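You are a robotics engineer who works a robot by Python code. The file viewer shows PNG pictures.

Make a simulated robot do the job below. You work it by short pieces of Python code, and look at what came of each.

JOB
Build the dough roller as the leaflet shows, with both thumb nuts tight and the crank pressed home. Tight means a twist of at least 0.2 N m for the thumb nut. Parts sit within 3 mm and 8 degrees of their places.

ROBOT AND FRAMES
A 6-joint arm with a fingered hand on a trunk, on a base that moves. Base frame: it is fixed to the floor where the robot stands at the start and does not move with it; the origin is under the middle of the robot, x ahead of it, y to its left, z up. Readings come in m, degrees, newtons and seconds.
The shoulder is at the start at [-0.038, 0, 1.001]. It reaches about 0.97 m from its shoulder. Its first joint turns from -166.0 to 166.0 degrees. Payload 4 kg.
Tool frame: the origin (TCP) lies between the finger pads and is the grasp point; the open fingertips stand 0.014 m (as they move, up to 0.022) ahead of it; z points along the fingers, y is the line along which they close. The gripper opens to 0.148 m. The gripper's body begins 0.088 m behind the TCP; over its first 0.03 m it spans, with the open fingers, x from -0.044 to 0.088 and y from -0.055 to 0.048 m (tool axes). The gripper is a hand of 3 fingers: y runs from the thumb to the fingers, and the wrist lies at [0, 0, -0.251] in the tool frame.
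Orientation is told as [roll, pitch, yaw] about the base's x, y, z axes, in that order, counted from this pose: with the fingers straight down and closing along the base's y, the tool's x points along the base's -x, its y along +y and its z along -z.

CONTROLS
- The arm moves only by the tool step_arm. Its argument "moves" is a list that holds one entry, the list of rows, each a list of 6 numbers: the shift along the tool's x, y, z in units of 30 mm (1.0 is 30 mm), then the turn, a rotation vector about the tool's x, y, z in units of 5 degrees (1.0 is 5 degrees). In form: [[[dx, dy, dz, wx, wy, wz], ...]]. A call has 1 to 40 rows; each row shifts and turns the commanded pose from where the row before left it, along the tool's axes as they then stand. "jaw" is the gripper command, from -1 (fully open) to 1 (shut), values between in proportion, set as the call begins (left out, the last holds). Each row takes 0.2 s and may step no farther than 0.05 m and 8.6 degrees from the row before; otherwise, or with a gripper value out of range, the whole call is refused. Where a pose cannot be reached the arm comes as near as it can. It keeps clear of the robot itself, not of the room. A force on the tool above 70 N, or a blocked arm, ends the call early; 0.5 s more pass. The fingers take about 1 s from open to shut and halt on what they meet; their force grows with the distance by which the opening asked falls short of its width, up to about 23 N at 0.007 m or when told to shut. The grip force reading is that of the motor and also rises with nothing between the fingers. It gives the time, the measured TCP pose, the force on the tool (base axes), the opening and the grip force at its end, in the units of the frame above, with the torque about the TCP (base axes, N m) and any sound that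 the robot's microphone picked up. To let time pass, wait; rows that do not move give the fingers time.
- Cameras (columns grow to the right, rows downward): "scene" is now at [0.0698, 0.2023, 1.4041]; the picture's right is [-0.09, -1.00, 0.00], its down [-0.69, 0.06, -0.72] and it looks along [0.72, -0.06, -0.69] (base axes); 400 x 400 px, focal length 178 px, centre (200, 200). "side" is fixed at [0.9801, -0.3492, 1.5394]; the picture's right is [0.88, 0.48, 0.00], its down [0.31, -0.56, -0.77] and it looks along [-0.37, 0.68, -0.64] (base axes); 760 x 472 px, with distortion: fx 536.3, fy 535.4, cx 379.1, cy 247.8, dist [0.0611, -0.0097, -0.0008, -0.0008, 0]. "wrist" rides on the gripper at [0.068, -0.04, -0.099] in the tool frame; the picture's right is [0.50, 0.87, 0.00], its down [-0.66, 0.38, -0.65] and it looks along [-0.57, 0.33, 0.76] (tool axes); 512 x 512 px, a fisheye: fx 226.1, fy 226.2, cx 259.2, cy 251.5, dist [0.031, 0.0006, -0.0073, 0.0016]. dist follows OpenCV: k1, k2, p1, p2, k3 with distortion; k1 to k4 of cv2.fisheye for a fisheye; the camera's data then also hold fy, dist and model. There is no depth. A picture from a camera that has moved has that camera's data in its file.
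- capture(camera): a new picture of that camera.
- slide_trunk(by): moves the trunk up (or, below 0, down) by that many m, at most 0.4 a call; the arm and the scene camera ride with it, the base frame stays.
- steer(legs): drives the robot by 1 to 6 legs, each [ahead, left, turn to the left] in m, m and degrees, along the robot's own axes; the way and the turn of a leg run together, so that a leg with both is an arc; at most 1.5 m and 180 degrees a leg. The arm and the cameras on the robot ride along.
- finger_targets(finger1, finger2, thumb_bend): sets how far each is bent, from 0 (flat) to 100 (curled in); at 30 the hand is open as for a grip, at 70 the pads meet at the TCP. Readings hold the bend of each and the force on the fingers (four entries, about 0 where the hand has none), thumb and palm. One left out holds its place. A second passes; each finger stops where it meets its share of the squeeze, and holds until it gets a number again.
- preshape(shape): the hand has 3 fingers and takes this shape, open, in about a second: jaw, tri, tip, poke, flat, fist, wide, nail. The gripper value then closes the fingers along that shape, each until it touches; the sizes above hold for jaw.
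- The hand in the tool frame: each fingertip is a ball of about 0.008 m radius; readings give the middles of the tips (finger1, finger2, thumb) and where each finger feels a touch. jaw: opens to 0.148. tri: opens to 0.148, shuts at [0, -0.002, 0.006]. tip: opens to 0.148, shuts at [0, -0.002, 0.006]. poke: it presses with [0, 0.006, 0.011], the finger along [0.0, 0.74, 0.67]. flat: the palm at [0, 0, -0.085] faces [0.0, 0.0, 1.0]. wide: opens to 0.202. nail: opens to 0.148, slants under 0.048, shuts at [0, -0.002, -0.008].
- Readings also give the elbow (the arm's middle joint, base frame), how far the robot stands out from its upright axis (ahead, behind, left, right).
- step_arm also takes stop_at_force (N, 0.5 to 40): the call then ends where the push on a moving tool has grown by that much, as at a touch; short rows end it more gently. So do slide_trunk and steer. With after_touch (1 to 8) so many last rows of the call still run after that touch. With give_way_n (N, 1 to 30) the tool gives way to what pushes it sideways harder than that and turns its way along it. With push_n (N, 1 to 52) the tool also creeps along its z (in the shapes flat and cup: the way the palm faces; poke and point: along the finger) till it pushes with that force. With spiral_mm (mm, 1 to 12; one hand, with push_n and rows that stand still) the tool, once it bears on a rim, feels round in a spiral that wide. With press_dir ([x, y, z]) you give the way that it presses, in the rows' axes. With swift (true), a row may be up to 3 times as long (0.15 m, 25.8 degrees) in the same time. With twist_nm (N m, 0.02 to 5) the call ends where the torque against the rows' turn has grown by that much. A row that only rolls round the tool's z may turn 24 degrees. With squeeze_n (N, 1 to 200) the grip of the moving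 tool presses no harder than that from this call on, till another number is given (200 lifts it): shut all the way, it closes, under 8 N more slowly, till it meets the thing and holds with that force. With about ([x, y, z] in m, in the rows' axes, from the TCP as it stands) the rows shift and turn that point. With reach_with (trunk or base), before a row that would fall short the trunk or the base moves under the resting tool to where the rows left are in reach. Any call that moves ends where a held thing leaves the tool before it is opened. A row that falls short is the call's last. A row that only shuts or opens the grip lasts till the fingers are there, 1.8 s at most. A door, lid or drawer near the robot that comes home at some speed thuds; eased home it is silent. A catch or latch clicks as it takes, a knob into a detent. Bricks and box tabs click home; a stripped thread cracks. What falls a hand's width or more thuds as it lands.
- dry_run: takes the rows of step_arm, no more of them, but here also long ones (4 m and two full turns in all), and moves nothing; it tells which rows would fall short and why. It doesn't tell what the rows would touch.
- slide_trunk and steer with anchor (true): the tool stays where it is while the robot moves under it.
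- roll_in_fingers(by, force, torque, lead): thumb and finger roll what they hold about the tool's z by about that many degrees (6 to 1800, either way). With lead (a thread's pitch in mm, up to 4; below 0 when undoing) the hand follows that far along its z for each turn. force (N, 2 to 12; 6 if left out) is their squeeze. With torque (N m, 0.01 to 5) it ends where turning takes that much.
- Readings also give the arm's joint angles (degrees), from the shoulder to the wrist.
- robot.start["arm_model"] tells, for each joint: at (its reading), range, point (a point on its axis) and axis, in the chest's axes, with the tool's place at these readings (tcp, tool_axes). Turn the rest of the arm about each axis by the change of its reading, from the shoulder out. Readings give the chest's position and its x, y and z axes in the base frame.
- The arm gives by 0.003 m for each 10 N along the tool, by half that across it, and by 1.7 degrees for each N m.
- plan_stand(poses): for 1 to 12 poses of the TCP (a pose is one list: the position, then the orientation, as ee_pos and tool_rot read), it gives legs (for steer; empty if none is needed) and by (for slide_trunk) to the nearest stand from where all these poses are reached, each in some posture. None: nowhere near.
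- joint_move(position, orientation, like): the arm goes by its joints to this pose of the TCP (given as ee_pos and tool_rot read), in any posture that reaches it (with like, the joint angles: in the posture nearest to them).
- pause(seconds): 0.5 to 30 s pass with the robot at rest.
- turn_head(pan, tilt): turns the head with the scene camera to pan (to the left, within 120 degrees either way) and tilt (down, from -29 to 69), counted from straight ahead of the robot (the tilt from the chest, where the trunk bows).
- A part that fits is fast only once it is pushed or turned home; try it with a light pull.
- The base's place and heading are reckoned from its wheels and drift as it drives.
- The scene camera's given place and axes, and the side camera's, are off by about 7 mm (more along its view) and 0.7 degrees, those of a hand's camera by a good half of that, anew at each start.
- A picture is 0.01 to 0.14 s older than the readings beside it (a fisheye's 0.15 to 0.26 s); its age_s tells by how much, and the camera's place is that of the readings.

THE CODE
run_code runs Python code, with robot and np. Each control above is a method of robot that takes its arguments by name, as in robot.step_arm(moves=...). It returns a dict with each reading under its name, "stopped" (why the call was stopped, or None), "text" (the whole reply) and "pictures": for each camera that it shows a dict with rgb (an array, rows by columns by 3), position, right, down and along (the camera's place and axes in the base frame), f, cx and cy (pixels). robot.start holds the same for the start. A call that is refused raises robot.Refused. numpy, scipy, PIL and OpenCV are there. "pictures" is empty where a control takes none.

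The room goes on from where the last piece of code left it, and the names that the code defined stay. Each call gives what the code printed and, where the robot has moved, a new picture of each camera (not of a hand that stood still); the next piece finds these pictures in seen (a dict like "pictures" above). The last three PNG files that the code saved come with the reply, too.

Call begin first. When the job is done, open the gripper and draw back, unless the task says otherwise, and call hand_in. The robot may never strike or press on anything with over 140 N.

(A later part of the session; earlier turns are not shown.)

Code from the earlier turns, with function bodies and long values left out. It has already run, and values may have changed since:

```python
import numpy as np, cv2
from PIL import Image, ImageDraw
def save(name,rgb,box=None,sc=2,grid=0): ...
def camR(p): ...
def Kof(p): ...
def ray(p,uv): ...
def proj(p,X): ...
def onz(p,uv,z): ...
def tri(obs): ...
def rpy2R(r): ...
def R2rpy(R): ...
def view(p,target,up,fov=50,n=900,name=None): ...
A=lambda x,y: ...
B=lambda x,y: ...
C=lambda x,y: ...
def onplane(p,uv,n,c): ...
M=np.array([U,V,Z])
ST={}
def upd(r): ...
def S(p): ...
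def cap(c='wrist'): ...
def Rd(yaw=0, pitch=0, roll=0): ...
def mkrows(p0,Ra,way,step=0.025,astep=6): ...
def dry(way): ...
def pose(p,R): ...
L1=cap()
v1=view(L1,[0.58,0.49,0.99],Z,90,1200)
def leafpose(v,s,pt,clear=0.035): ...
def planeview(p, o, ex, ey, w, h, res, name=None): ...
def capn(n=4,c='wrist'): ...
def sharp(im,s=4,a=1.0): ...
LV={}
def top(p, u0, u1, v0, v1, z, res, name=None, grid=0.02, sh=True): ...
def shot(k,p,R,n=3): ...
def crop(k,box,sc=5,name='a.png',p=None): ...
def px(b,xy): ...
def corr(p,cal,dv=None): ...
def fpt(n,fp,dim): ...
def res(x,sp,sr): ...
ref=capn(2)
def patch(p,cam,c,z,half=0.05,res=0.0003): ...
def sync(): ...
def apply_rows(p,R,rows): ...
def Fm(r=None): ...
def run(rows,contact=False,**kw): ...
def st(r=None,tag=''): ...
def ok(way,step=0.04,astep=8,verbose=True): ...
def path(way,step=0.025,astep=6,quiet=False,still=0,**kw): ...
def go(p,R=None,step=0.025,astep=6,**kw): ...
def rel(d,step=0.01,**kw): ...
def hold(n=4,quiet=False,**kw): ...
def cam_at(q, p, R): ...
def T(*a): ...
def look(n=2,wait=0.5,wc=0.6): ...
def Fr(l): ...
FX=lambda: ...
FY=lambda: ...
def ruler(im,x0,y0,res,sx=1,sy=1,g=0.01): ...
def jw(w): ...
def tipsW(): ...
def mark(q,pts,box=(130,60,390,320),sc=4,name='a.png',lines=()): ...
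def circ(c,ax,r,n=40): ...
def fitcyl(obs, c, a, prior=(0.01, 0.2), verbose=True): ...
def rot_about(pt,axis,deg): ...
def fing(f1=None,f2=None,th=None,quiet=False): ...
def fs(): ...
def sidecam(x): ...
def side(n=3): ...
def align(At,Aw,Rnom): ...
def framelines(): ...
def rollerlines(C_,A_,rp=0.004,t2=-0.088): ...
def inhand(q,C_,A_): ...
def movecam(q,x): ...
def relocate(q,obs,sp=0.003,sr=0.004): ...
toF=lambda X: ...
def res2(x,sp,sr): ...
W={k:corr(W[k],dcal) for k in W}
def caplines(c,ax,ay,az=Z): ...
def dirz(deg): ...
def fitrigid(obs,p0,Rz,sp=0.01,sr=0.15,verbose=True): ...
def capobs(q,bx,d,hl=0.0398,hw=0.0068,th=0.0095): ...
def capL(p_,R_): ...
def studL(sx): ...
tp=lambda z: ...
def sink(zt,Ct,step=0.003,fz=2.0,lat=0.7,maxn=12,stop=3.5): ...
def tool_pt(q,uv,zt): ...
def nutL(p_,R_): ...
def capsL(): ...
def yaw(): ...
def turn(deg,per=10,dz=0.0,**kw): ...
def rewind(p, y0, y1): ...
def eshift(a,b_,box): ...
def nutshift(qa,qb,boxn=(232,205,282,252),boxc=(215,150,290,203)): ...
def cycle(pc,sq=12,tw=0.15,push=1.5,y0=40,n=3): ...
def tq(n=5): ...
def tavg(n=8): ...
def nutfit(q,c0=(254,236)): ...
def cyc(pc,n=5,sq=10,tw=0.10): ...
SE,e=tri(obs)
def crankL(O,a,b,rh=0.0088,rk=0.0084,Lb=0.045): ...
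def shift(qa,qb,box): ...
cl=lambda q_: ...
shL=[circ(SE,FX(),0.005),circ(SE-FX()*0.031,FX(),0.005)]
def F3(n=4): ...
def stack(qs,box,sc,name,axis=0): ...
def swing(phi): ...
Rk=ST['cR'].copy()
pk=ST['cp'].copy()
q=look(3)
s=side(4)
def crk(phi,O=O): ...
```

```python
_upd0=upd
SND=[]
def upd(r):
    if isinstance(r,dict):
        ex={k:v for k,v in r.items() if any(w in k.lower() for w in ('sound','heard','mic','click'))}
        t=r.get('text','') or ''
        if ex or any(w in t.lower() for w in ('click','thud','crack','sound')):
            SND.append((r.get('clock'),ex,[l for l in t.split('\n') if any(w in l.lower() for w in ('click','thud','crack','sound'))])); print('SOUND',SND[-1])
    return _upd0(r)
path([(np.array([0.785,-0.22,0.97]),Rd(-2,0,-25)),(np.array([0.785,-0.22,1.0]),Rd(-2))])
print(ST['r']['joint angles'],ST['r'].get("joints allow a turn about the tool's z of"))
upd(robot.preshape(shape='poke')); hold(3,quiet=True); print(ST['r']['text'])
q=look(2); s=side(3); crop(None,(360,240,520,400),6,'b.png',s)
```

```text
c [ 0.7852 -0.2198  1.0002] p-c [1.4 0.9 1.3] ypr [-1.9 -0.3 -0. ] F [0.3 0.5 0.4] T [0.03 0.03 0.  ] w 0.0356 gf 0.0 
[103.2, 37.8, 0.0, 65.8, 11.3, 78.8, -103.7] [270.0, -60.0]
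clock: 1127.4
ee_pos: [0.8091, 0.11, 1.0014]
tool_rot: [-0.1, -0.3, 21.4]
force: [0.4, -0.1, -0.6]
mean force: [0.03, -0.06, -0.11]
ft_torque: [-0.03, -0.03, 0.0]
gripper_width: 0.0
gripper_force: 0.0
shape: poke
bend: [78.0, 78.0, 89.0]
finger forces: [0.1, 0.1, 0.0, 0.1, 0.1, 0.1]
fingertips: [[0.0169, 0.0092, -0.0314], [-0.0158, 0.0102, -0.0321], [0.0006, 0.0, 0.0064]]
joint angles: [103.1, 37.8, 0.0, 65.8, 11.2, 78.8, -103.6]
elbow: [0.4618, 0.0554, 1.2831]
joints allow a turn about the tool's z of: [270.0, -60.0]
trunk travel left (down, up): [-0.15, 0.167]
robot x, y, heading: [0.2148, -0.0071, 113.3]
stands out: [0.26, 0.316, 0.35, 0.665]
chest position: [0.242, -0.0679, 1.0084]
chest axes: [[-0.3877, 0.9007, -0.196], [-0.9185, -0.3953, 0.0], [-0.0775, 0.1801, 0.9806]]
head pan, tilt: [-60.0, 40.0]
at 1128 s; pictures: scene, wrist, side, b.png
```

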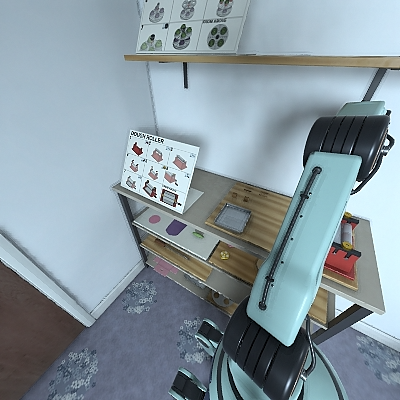

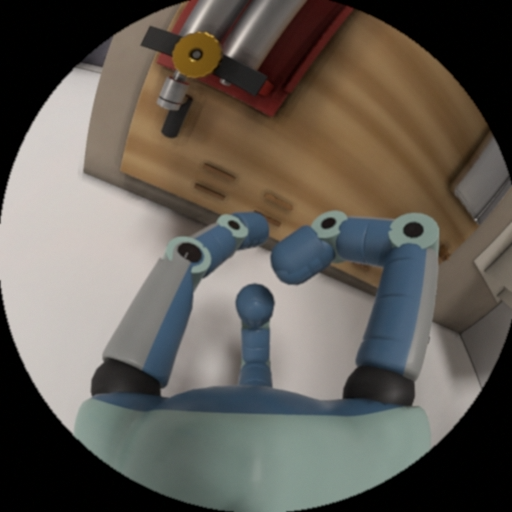

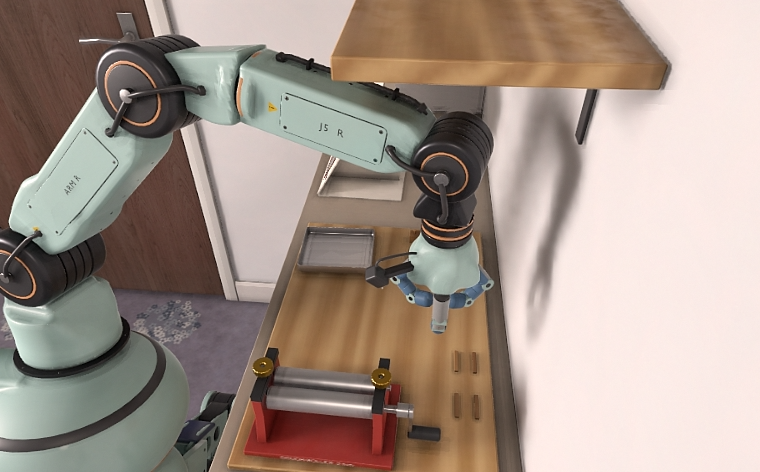

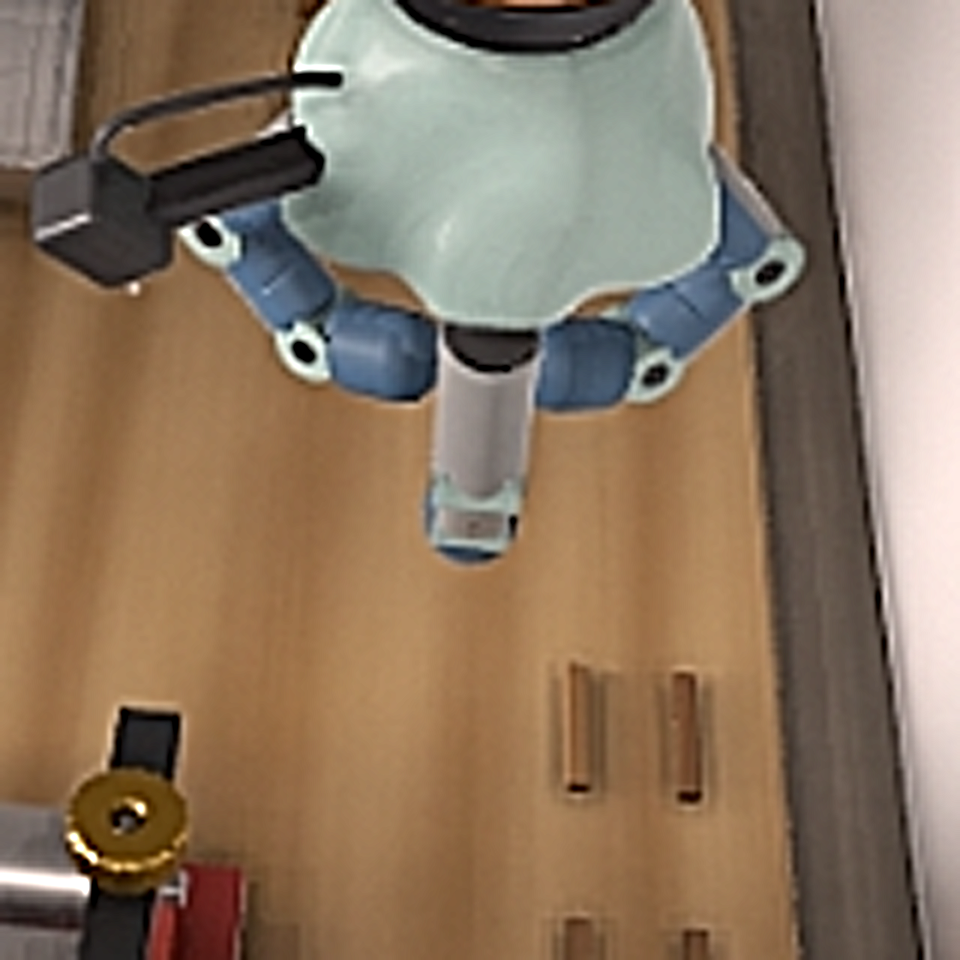

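```python
Rp=Rd(-268,10)
HB=SE+FX()*0.0068   # hub back face centre
tip=np.array([0.0,0,0.0064])
def tcp_for(gap): return HB+FX()*(0.0085+gap)-Rp@tip
print(tcp_for(0))
path([(np.array([0.785,-0.26,1.0]),Rd(-90)),(np.array([0.785,-0.30,1.0]),Rd(-180)),(np.array([0.78,-0.31,1.0]),Rd(-268)),(tcp_for(0.012)+[0,0,0.04],Rp)])
go(tcp_for(0.008),Rp,step=0.008,stop_at_force=4)
q=look(3); W['p1']=q; s=side(4); W['p1s']=s
mark(q,[HB],(180,140,340,300),5,'a.png',lines=crk(90))
mark(s,[HB],(350,350,470,460),8,'b.png',lines=crk(90))
```

```text
[ 0.7669 -0.3101  0.9302]
 c [ 0.779  -0.3104  0.9703] p-c [0.1 0.9 0.9] ypr [91.8 10.1 -0.2] F [ 0.4  0.2 -0.6] T [ 0.02 -0.02 -0.02] w 0.0 gf 0.0 
 c [ 0.7749 -0.3104  0.9301] p-c [ 0.4 -0.2 -0.1] ypr [91.8 10.  -0.1] F [ 1.  -0.3  0. ] T [ 0.01  0.01 -0.04] w 0.0 gf 0.2
at 1141 s; pictures: scene, wrist, side, a.png, b.png
```

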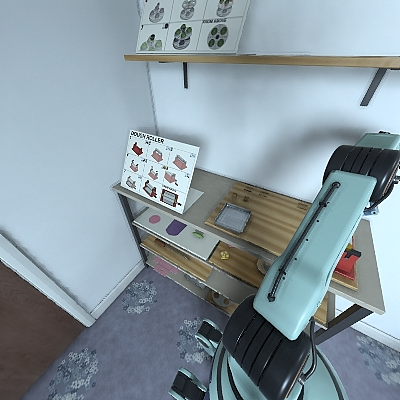

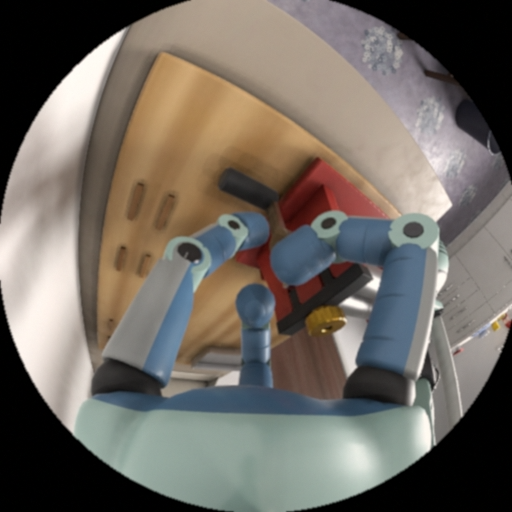

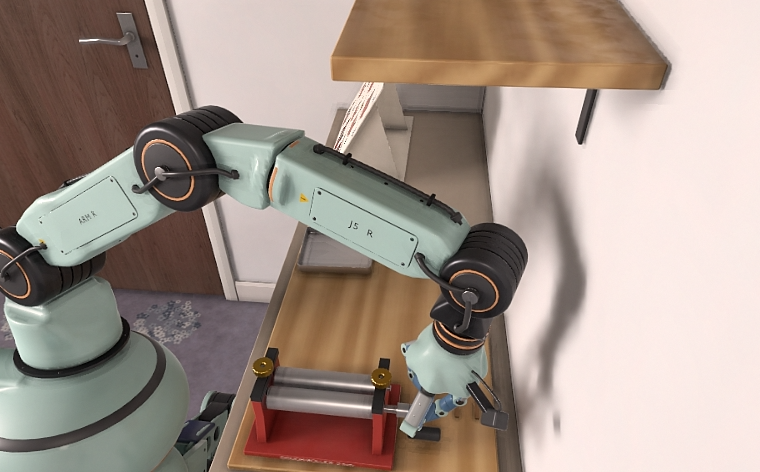

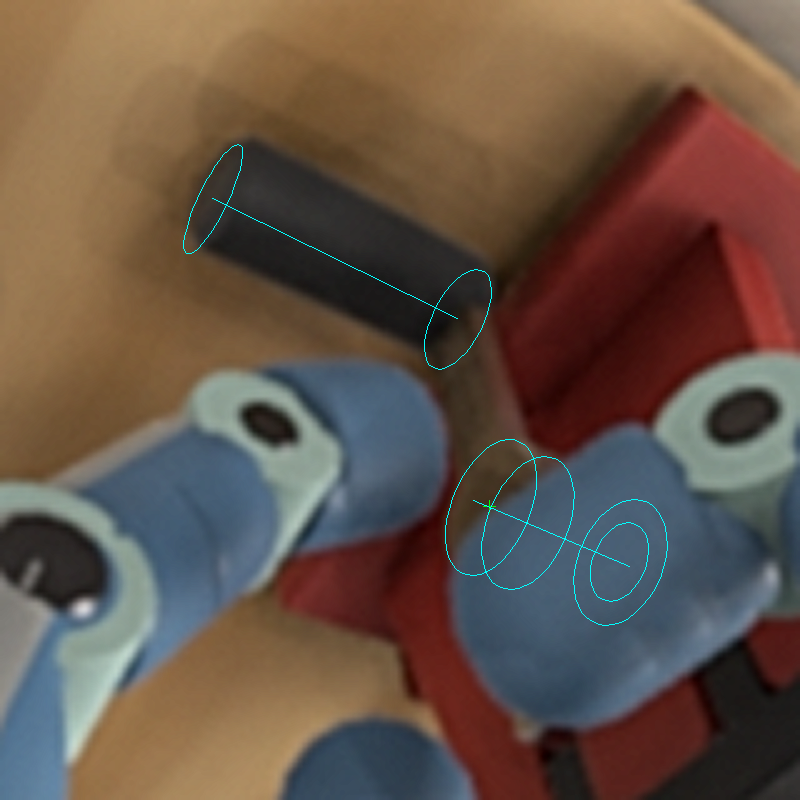

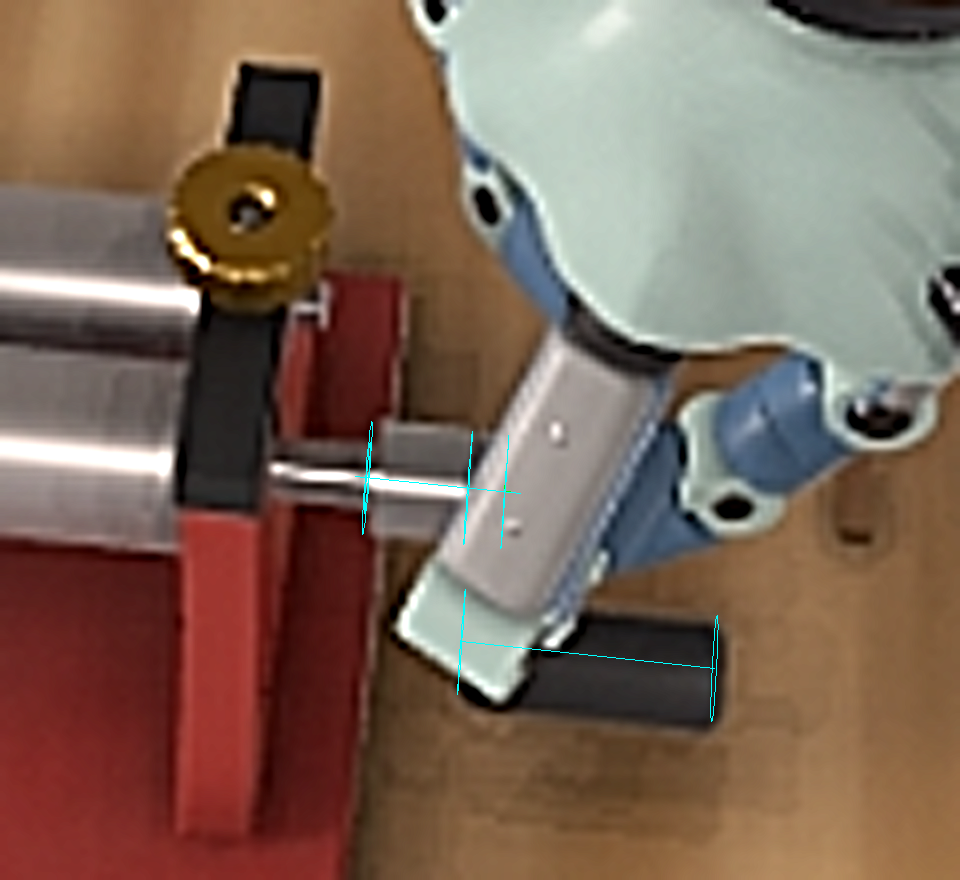

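```python
S0=W['p1s']
def track(tag=''):
    s=side(2)
    print(tag,'F',np.round(Fm(),1),'tip',np.round(np.array(ST['r']['fingertips'][2])*1000,1),'touch',ST['r'].get('touch'),
          '| roller',np.round(shift(S0,s,(262,386,280,412)),2),'hub',np.round(shift(S0,s,(388,400,401,412)),2),'frame',np.round(shift(S0,s,(240,425,280,462)),2))
    return s
for g in (0.003,0.001,-0.001,-0.003,-0.005,-0.007):
    r=go(tcp_for(g),Rp,step=0.001,quiet=True,contact=True); hold(3,quiet=True); F=Fm(); s=track('gap %.0f'%(g*1000))
    if F[0]>12 or r['stopped'] or abs(shift(S0,s,(240,425,280,462))[0])>0.6: break
stack([S0,s],(350,380,450,445),8,'b.png')
```

```text
gap 3 F [ 0.   0.1 -0. ] tip [0.6 0.  6.4] touch None | roller [-0.   -0.01] hub [-0.03 -0.  ] frame [0. 0.]
gap 1 F [ 0.  -0.3 -0.1] tip [0.6 0.  6.4] touch None | roller [-0.   -0.01] hub [-0.01 -0.01] frame [ 0. -0.]
gap -1 F [ 0.  -0.1  0. ] tip [0.6 0.  6.4] touch None | roller [-0.01 -0.01] hub [-0.04  0.01] frame [0. 0.]
gap -3 F [ 1.1 -0.4  0.5] tip [0.6 0.  6.4] touch [None, None, [-0.0004, 0.0061, 0.0078]] | roller [-0.25  0.05] hub [-0.87  0.01] frame [0. 0.]
gap -5 F [ 4.3 -0.2  1. ] tip [ 0.9 -1.2  5.7] touch [None, None, [0.0006, 0.0057, 0.0072]] | roller [-0.41  0.04] hub [-1.88 -0.07] frame [-0.   -0.01]
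gap -7 F [ 7.4 -0.   0.9] tip [ 0.  -0.9  5.7] touch [None, None, [-0.0003, 0.0035, 0.0064]] | roller [-0.53  0.01] hub [-1.98 -0.08] frame [-0.02 -0.01]
at 1150 s; pictures: scene, wrist, side, b.png
```

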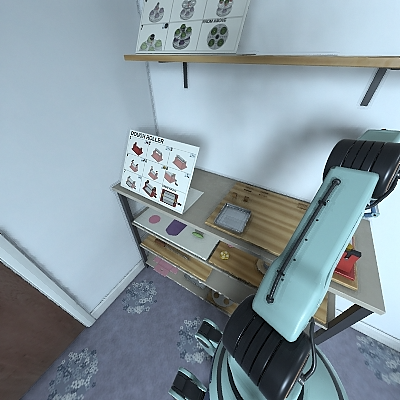

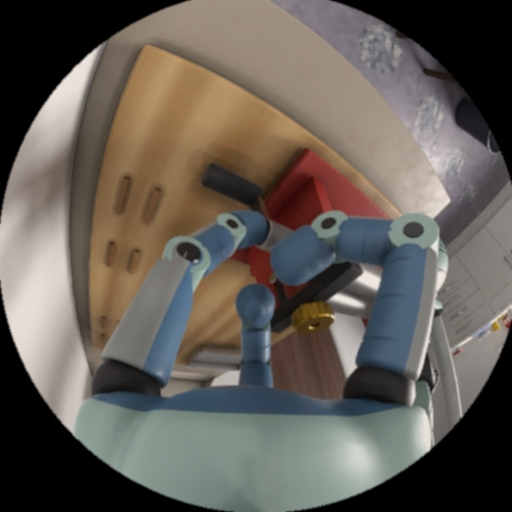

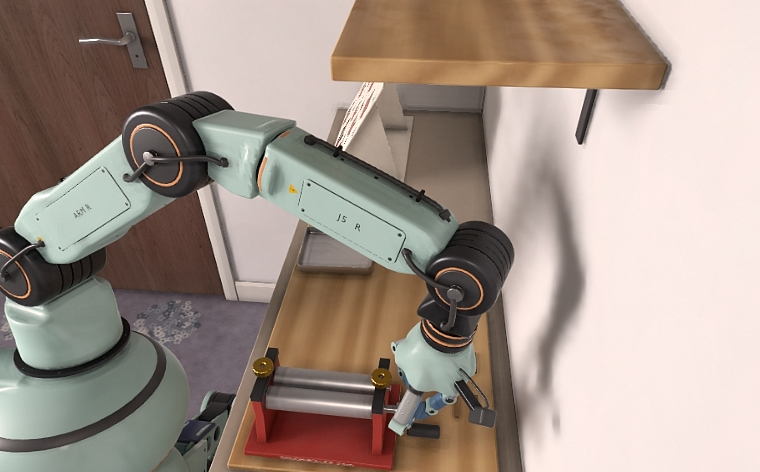

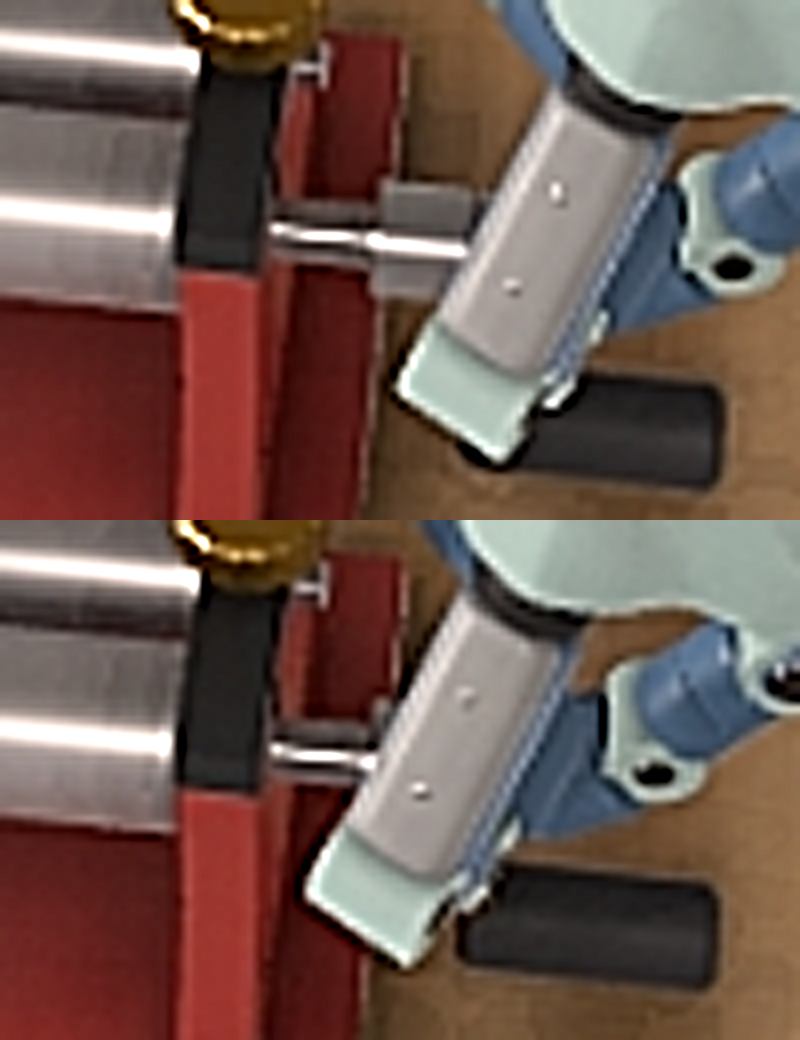

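```python
def track(tag=''):
    s=side(2)
    print(tag,'F',np.round(Fm(),1),'tip',np.round(np.array(ST['r']['fingertips'][2])*1000,1),'touch',ST['r'].get('touch'),
          '| roller',np.round(shift(S0,s,(262,386,280,412)),2),'handle',np.round(shift(S0,s,(430,423,448,446)),2),'frame',np.round(shift(S0,s,(240,425,280,462)),2))
    return s
track('now')
for g in (-0.009,-0.011,-0.013,-0.015,-0.017):
    r=go(tcp_for(g),Rp,step=0.001,quiet=True,contact=True); hold(3,quiet=True); F=Fm(); s=track('gap %.0f'%(g*1000))
    tch=ST['r'].get('touch') or [None]*3
    if F[0]>20 or r['stopped'] or abs(shift(S0,s,(240,425,280,462))[0])>0.6 or tch[0] or tch[1]: break
stack([S0,s],(350,380,450,445),8,'b.png')
```

```text
now F [ 7.4 -0.   0.9] tip [ 0.  -0.9  5.7] touch [None, None, [-0.0003, 0.0035, 0.0064]] | roller [-0.52  0.02] handle [-0.63 -2.47] frame [-0.01 -0.  ]
gap -9 F [10.6 -0.9  0.6] tip [ 0.  -0.9  5.7] touch [None, None, [-0.0004, 0.0041, 0.0071]] | roller [-0.65 -0.01] handle [-0.76 -2.51] frame [-0.02  0.01]
gap -11 F [14.3 -1.5  1.8] tip [ 0.2 -0.6  5.3] touch [None, None, [-0.0008, 0.0047, 0.0068]] | roller [-0.67 -0.04] handle [-0.91 -2.62] frame [-0.04  0.  ]
gap -13 F [19.8 -1.9  2.3] tip [ 0.  -2.5  7.8] touch [None, None, [-0.0004, 0.0028, 0.0075]] | roller [-0.82 -0.06] handle [-1.02 -2.62] frame [-0.06 -0.02]
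gap -15 F [19.7 -1.8 -0.2] tip [-0.2  2.6  4.6] touch [None, None, [0.0, 0.0079, 0.0062]] | roller [ 0.02 -0.67] handle [-6.87 -2.86] frame [-5.8  -1.13]
at 1157 s; pictures: scene, wrist, side, b.png
```

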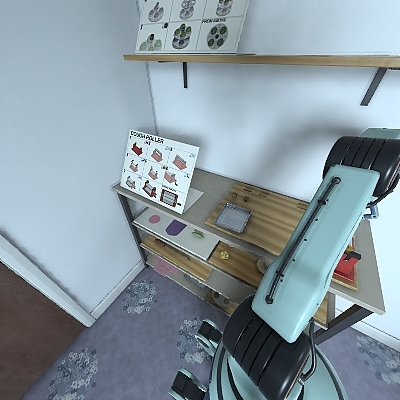

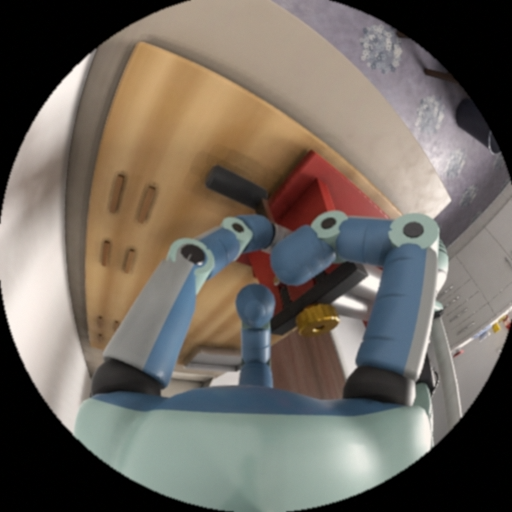

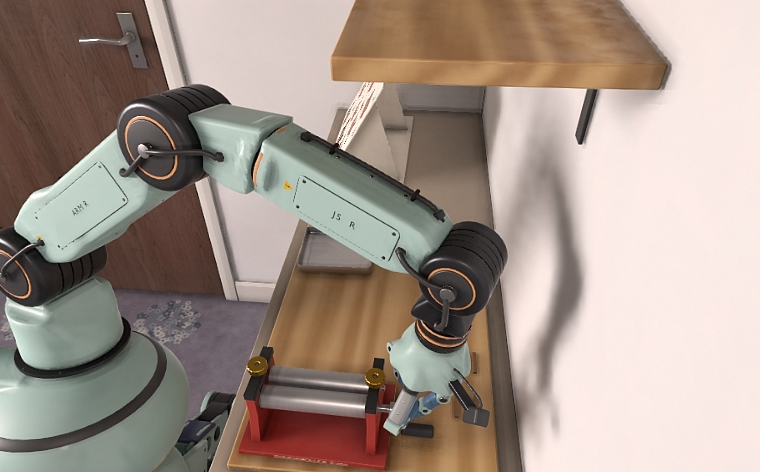

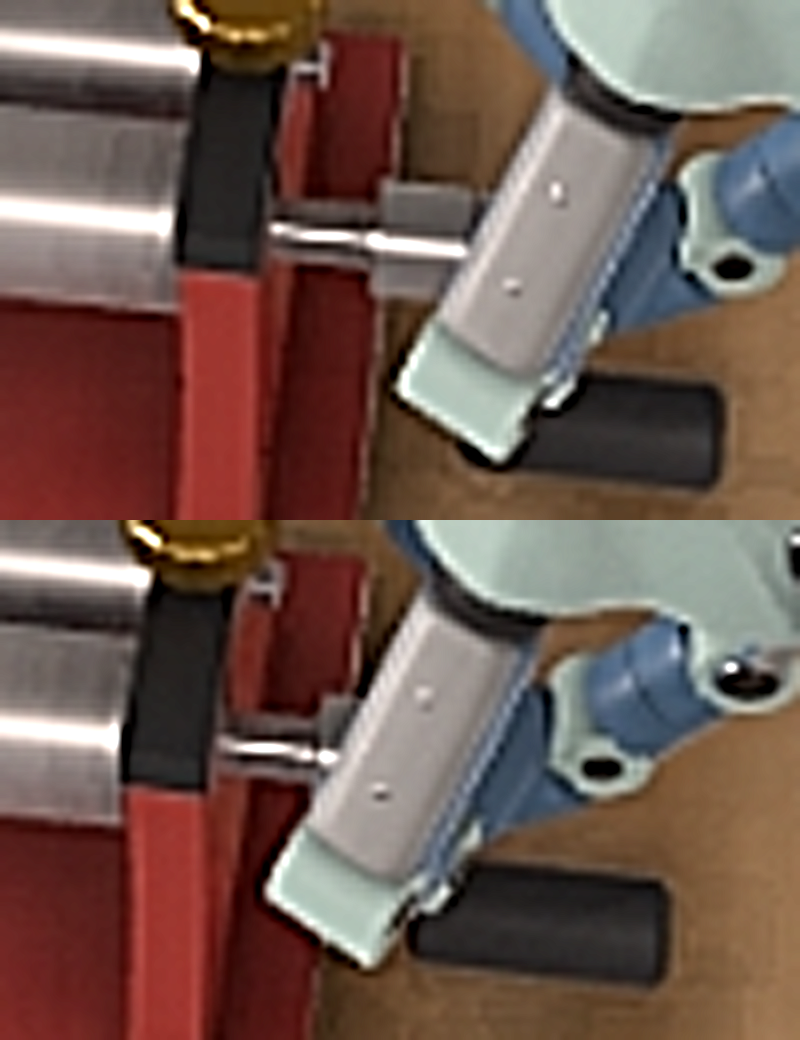

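```python
go(tcp_for(0.008),Rp,step=0.006,quiet=True,contact=True)
go(tcp_for(0.012)+[0,0,0.06],Rp,step=0.015,quiet=True,contact=True); hold(2)
path([(np.array([0.775,-0.31,1.0]),Rd(-268))])
upd(robot.preshape(shape='tip')); hold(4,jaw=jw(0.11),quiet=True)
path([(np.array([0.745,-0.30,1.0]),Rd(-240))])
q=look(3); W['f1']=q; s=side(4); W['f1s']=s
mark(q,[],(140,100,380,340),4,'a.png',lines=capsL()+crk(90))
mark(s,[],(230,330,460,472),4,'b.png',lines=capsL()+crk(90))
print(SND)
```

```text
hold c [ 0.7789 -0.3106  0.9902] p-c [-1.6  0.7  1.4] ypr [91.8 10.  -0.1] F [-0.1 -0.2  0.3] T [ 0.02  0.02 -0.01] w 0.0 gf 0.1 
 c [ 0.7749 -0.3097  1.    ] p-c [-0.4  1.8 -0.2] ypr [91.8  0.   0.1] F [-0.   0.2 -0.6] T [ 0.    0.01 -0.01] w 0.0 gf 0.1 
 c [ 0.7451 -0.2998  1.0002] p-c [0.6 1.  1. ] ypr [119.9  -0.1   0. ] F [-0.4 -0.4 -0.1] T [0.   0.03 0.  ] w 0.1102 gf 0.0 
[]
at 1166 s; pictures: scene, wrist, side, a.png, b.png
```

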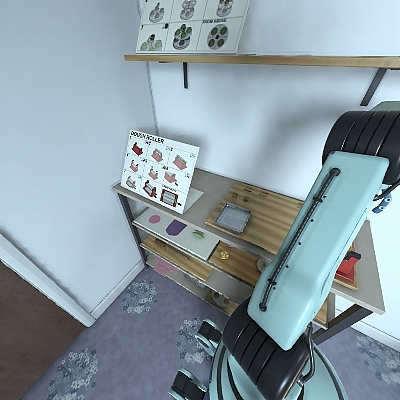

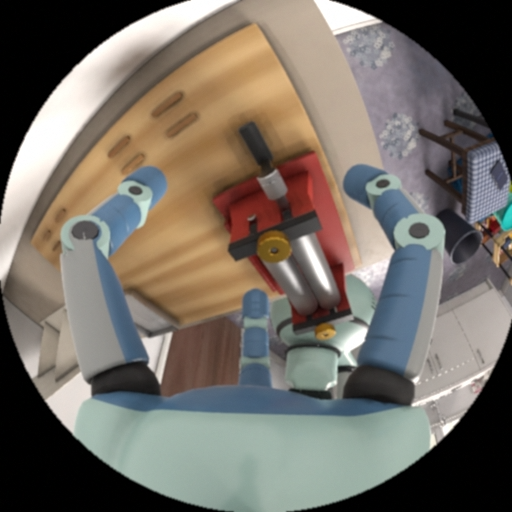

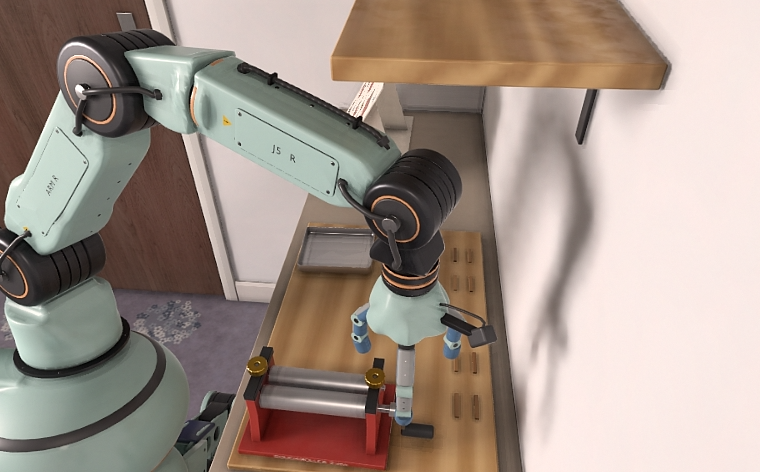

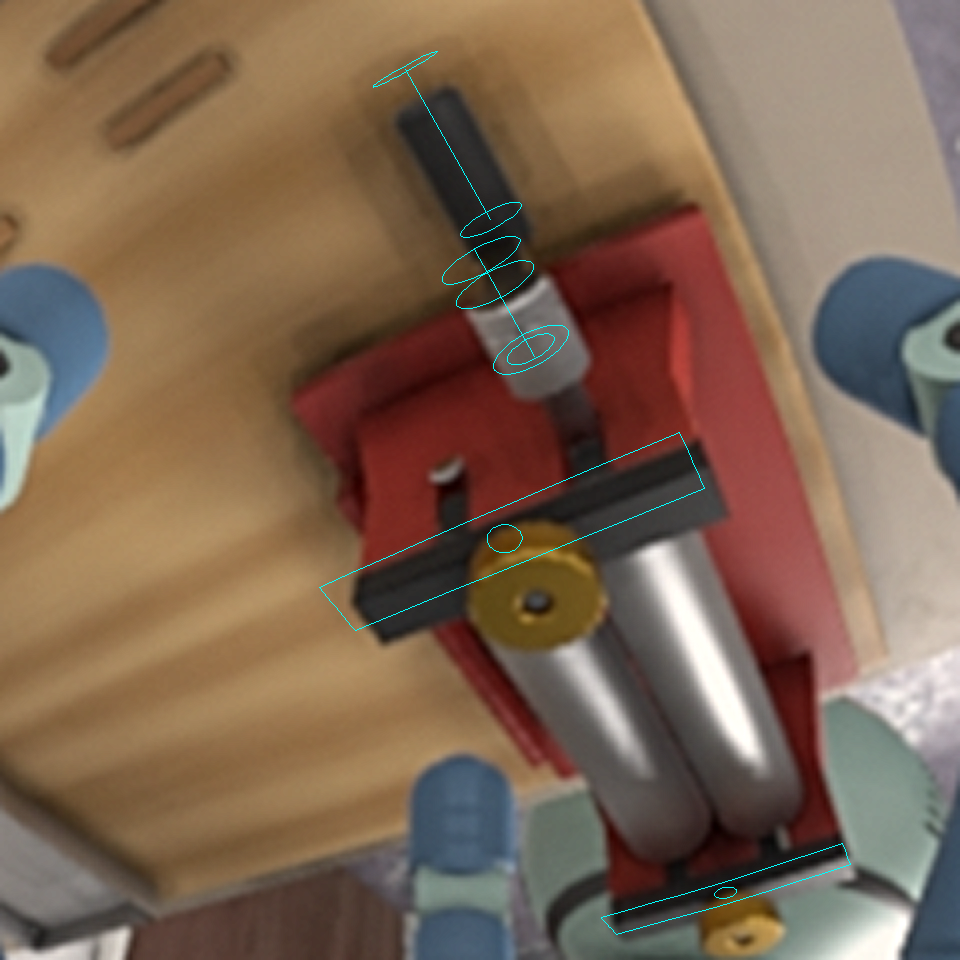

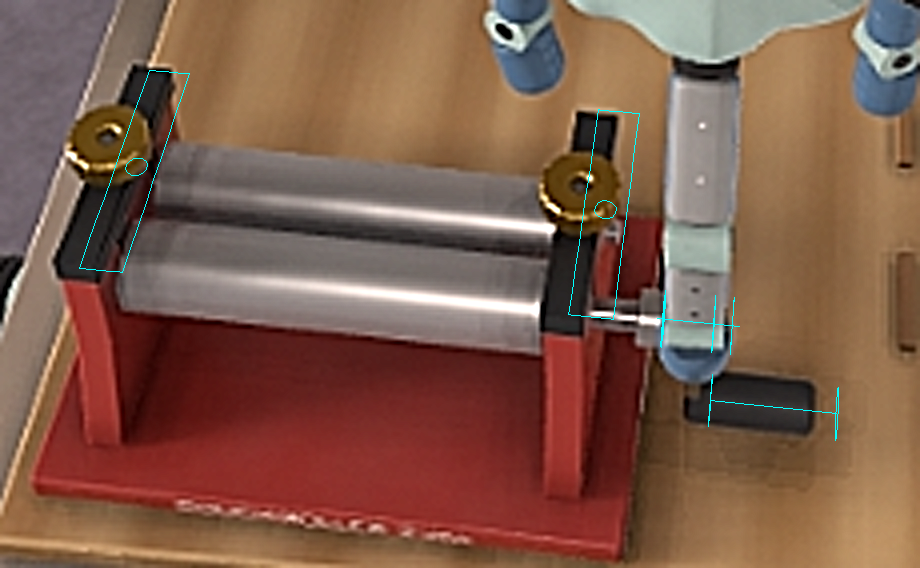

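```python
for k in ('L1','v1','ref'):
    v=globals()[k]; print(k,v['rgb'].shape,np.round(v['position'],3))
Image.fromarray(L1['rgb']).resize((1024,1024),Image.BICUBIC).save('a.png')
Image.fromarray(v1['rgb']).save('b.png')
Image.fromarray(ref['rgb']).save('c.png')
```

```text
L1 (512, 512, 3) [0.345 0.492 1.148]
v1 (1200, 1200, 3) [0.345 0.492 1.148]
ref (512, 512, 3) [0.762 0.14  1.04 ]
at 1166 s; pictures: a.png, b.png, c.png
```

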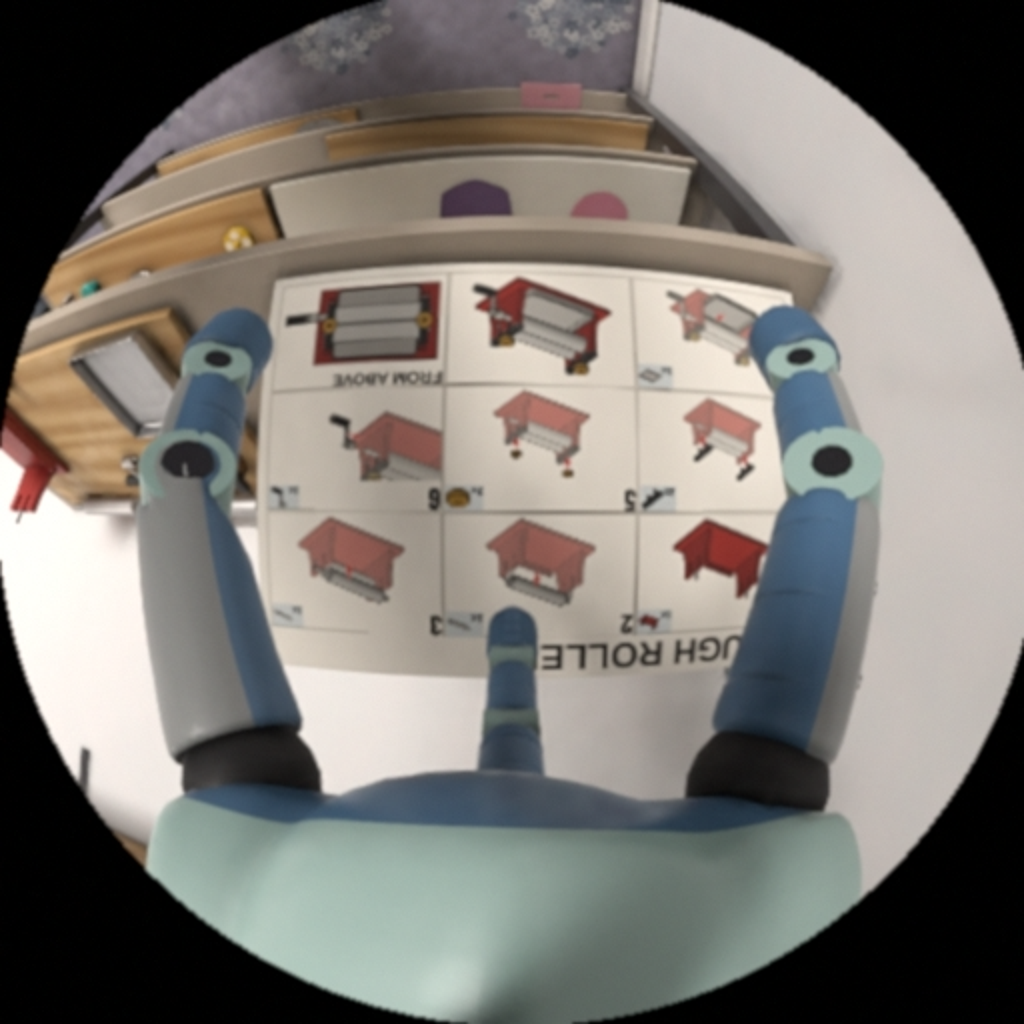

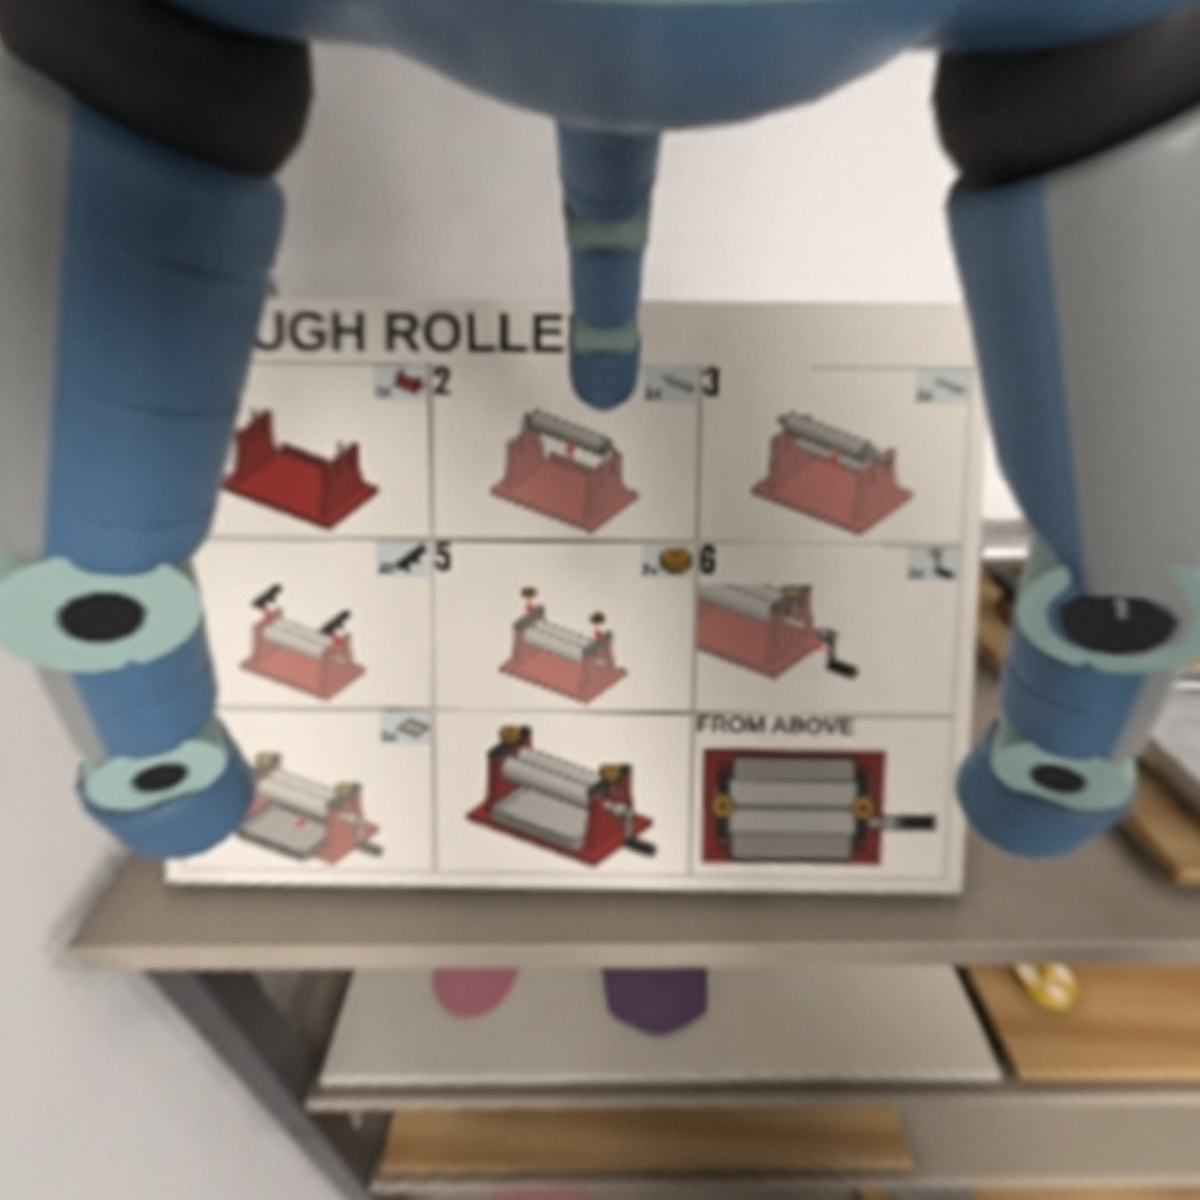

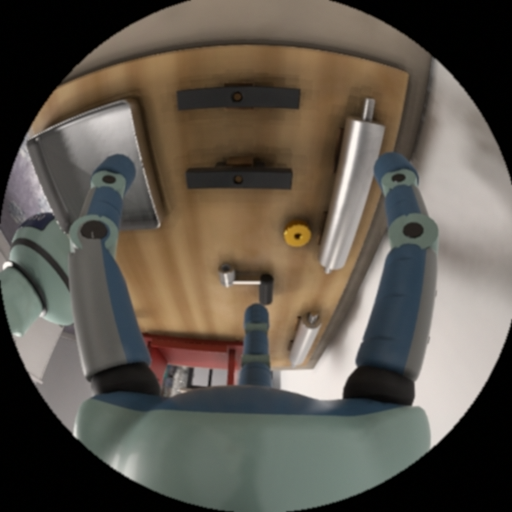

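```python
for k in ['sd','sc','wr','sdS','scS','wrS','q1','q2','sq','sq2','q3','qM','qq']:
    v=globals()[k]; print(k,v['rgb'].shape,np.round(v['position'],3),np.round(v['along'],2))
for k,v in globals().copy().items():
    if isinstance(v,(list,tuple)) and len(v) and isinstance(v[0],dict) and 'rgb' in v[0]: print('list',k,len(v),np.round(v[0]['position'],3))
    if isinstance(v,dict) and len(v) and all(isinstance(x,dict) and 'rgb' in x for x in v.values()): print('dict',k,list(v)[:12])
    if isinstance(v,np.ndarray) and v.ndim==3 and v.shape[2]==3 and v.shape[0]>100: print('arr',k,v.shape)
```

```text
sd (472, 760, 3) [ 0.98  -0.349  1.539] [-0.37  0.68 -0.64]
sc (400, 400, 3) [0.07  0.202 1.404] [ 0.72 -0.06 -0.69]
wr (512, 512, 3) [0.198 0.289 1.287] [ 0.57  0.33 -0.76]
sdS (472, 760, 3) [ 0.762 -0.708  1.539] [-0.07  0.77 -0.64]
scS (400, 400, 3) [0.144 0.158 1.404] [ 0.64 -0.34 -0.69]
wrS (512, 512, 3) [0.296 0.187 1.287] [ 0.65  0.08 -0.76]
q1 (512, 512, 3) [ 0.474 -0.123  0.968] [ 0.57 -0.33 -0.75]
q2 (512, 512, 3) [ 0.486 -0.309  1.072] [ 0.62  0.23 -0.75]
sq (472, 760, 3) [ 0.762 -0.708  1.539] [-0.07  0.77 -0.64]
sq2 (472, 760, 3) [ 0.746 -0.713  1.539] [-0.06  0.76 -0.64]
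q3 (512, 512, 3) [ 0.791 -0.144  0.982] [ 0.46 -0.58 -0.68]
qM (512, 512, 3) [ 0.567 -0.4    0.999] [ 0.6   0.78 -0.17]
qq (512, 512, 3) [ 0.711 -0.065  0.995] [ 0.22  0.94 -0.26]
dict seen ['scene', 'wrist', 'side']
dict P0 ['scene', 'wrist', 'side']
dict LV [0, 1, 2]
arr im (1000, 1499, 3)
dict VW ['A', 'B', 'C', 'D', 'E', 'F', 'G', 'T', 'H', 'I', 'J']
list cs 11 [ 0.502 -0.109  1.121]
dict W ['A', 'B', 'C', 'D', 'E', 'F', 'G', 'T', 'H', 'I', 'J', 'K']
dict base ['B', 'G', 'F', 'C', 'A', 'E', 'M', 'O', 'P']
list NV 2 [ 0.531 -0.357  1.072]
arr now (960, 960, 3)
list N2 4 [ 0.686 -0.363  1.071]
at 1166 s; pictures: none, as the robot has not moved
```

```python
for k,n in zip(LV,'abc'):
    print(k,np.round(LV[k]['position'],3),np.round(LV[k]['along'],2))
    Image.fromarray(LV[k]['rgb']).resize((900,900),Image.BICUBIC).save(n+'.png')
```

```text
0 [0.484 0.441 1.083] [1.   0.   0.05]
1 [0.423 0.42  0.98 ] [1.   0.   0.05]
2 [0.424 0.572 0.981] [ 1.   -0.01  0.05]
at 1166 s; pictures: a.png, b.png, c.png
```

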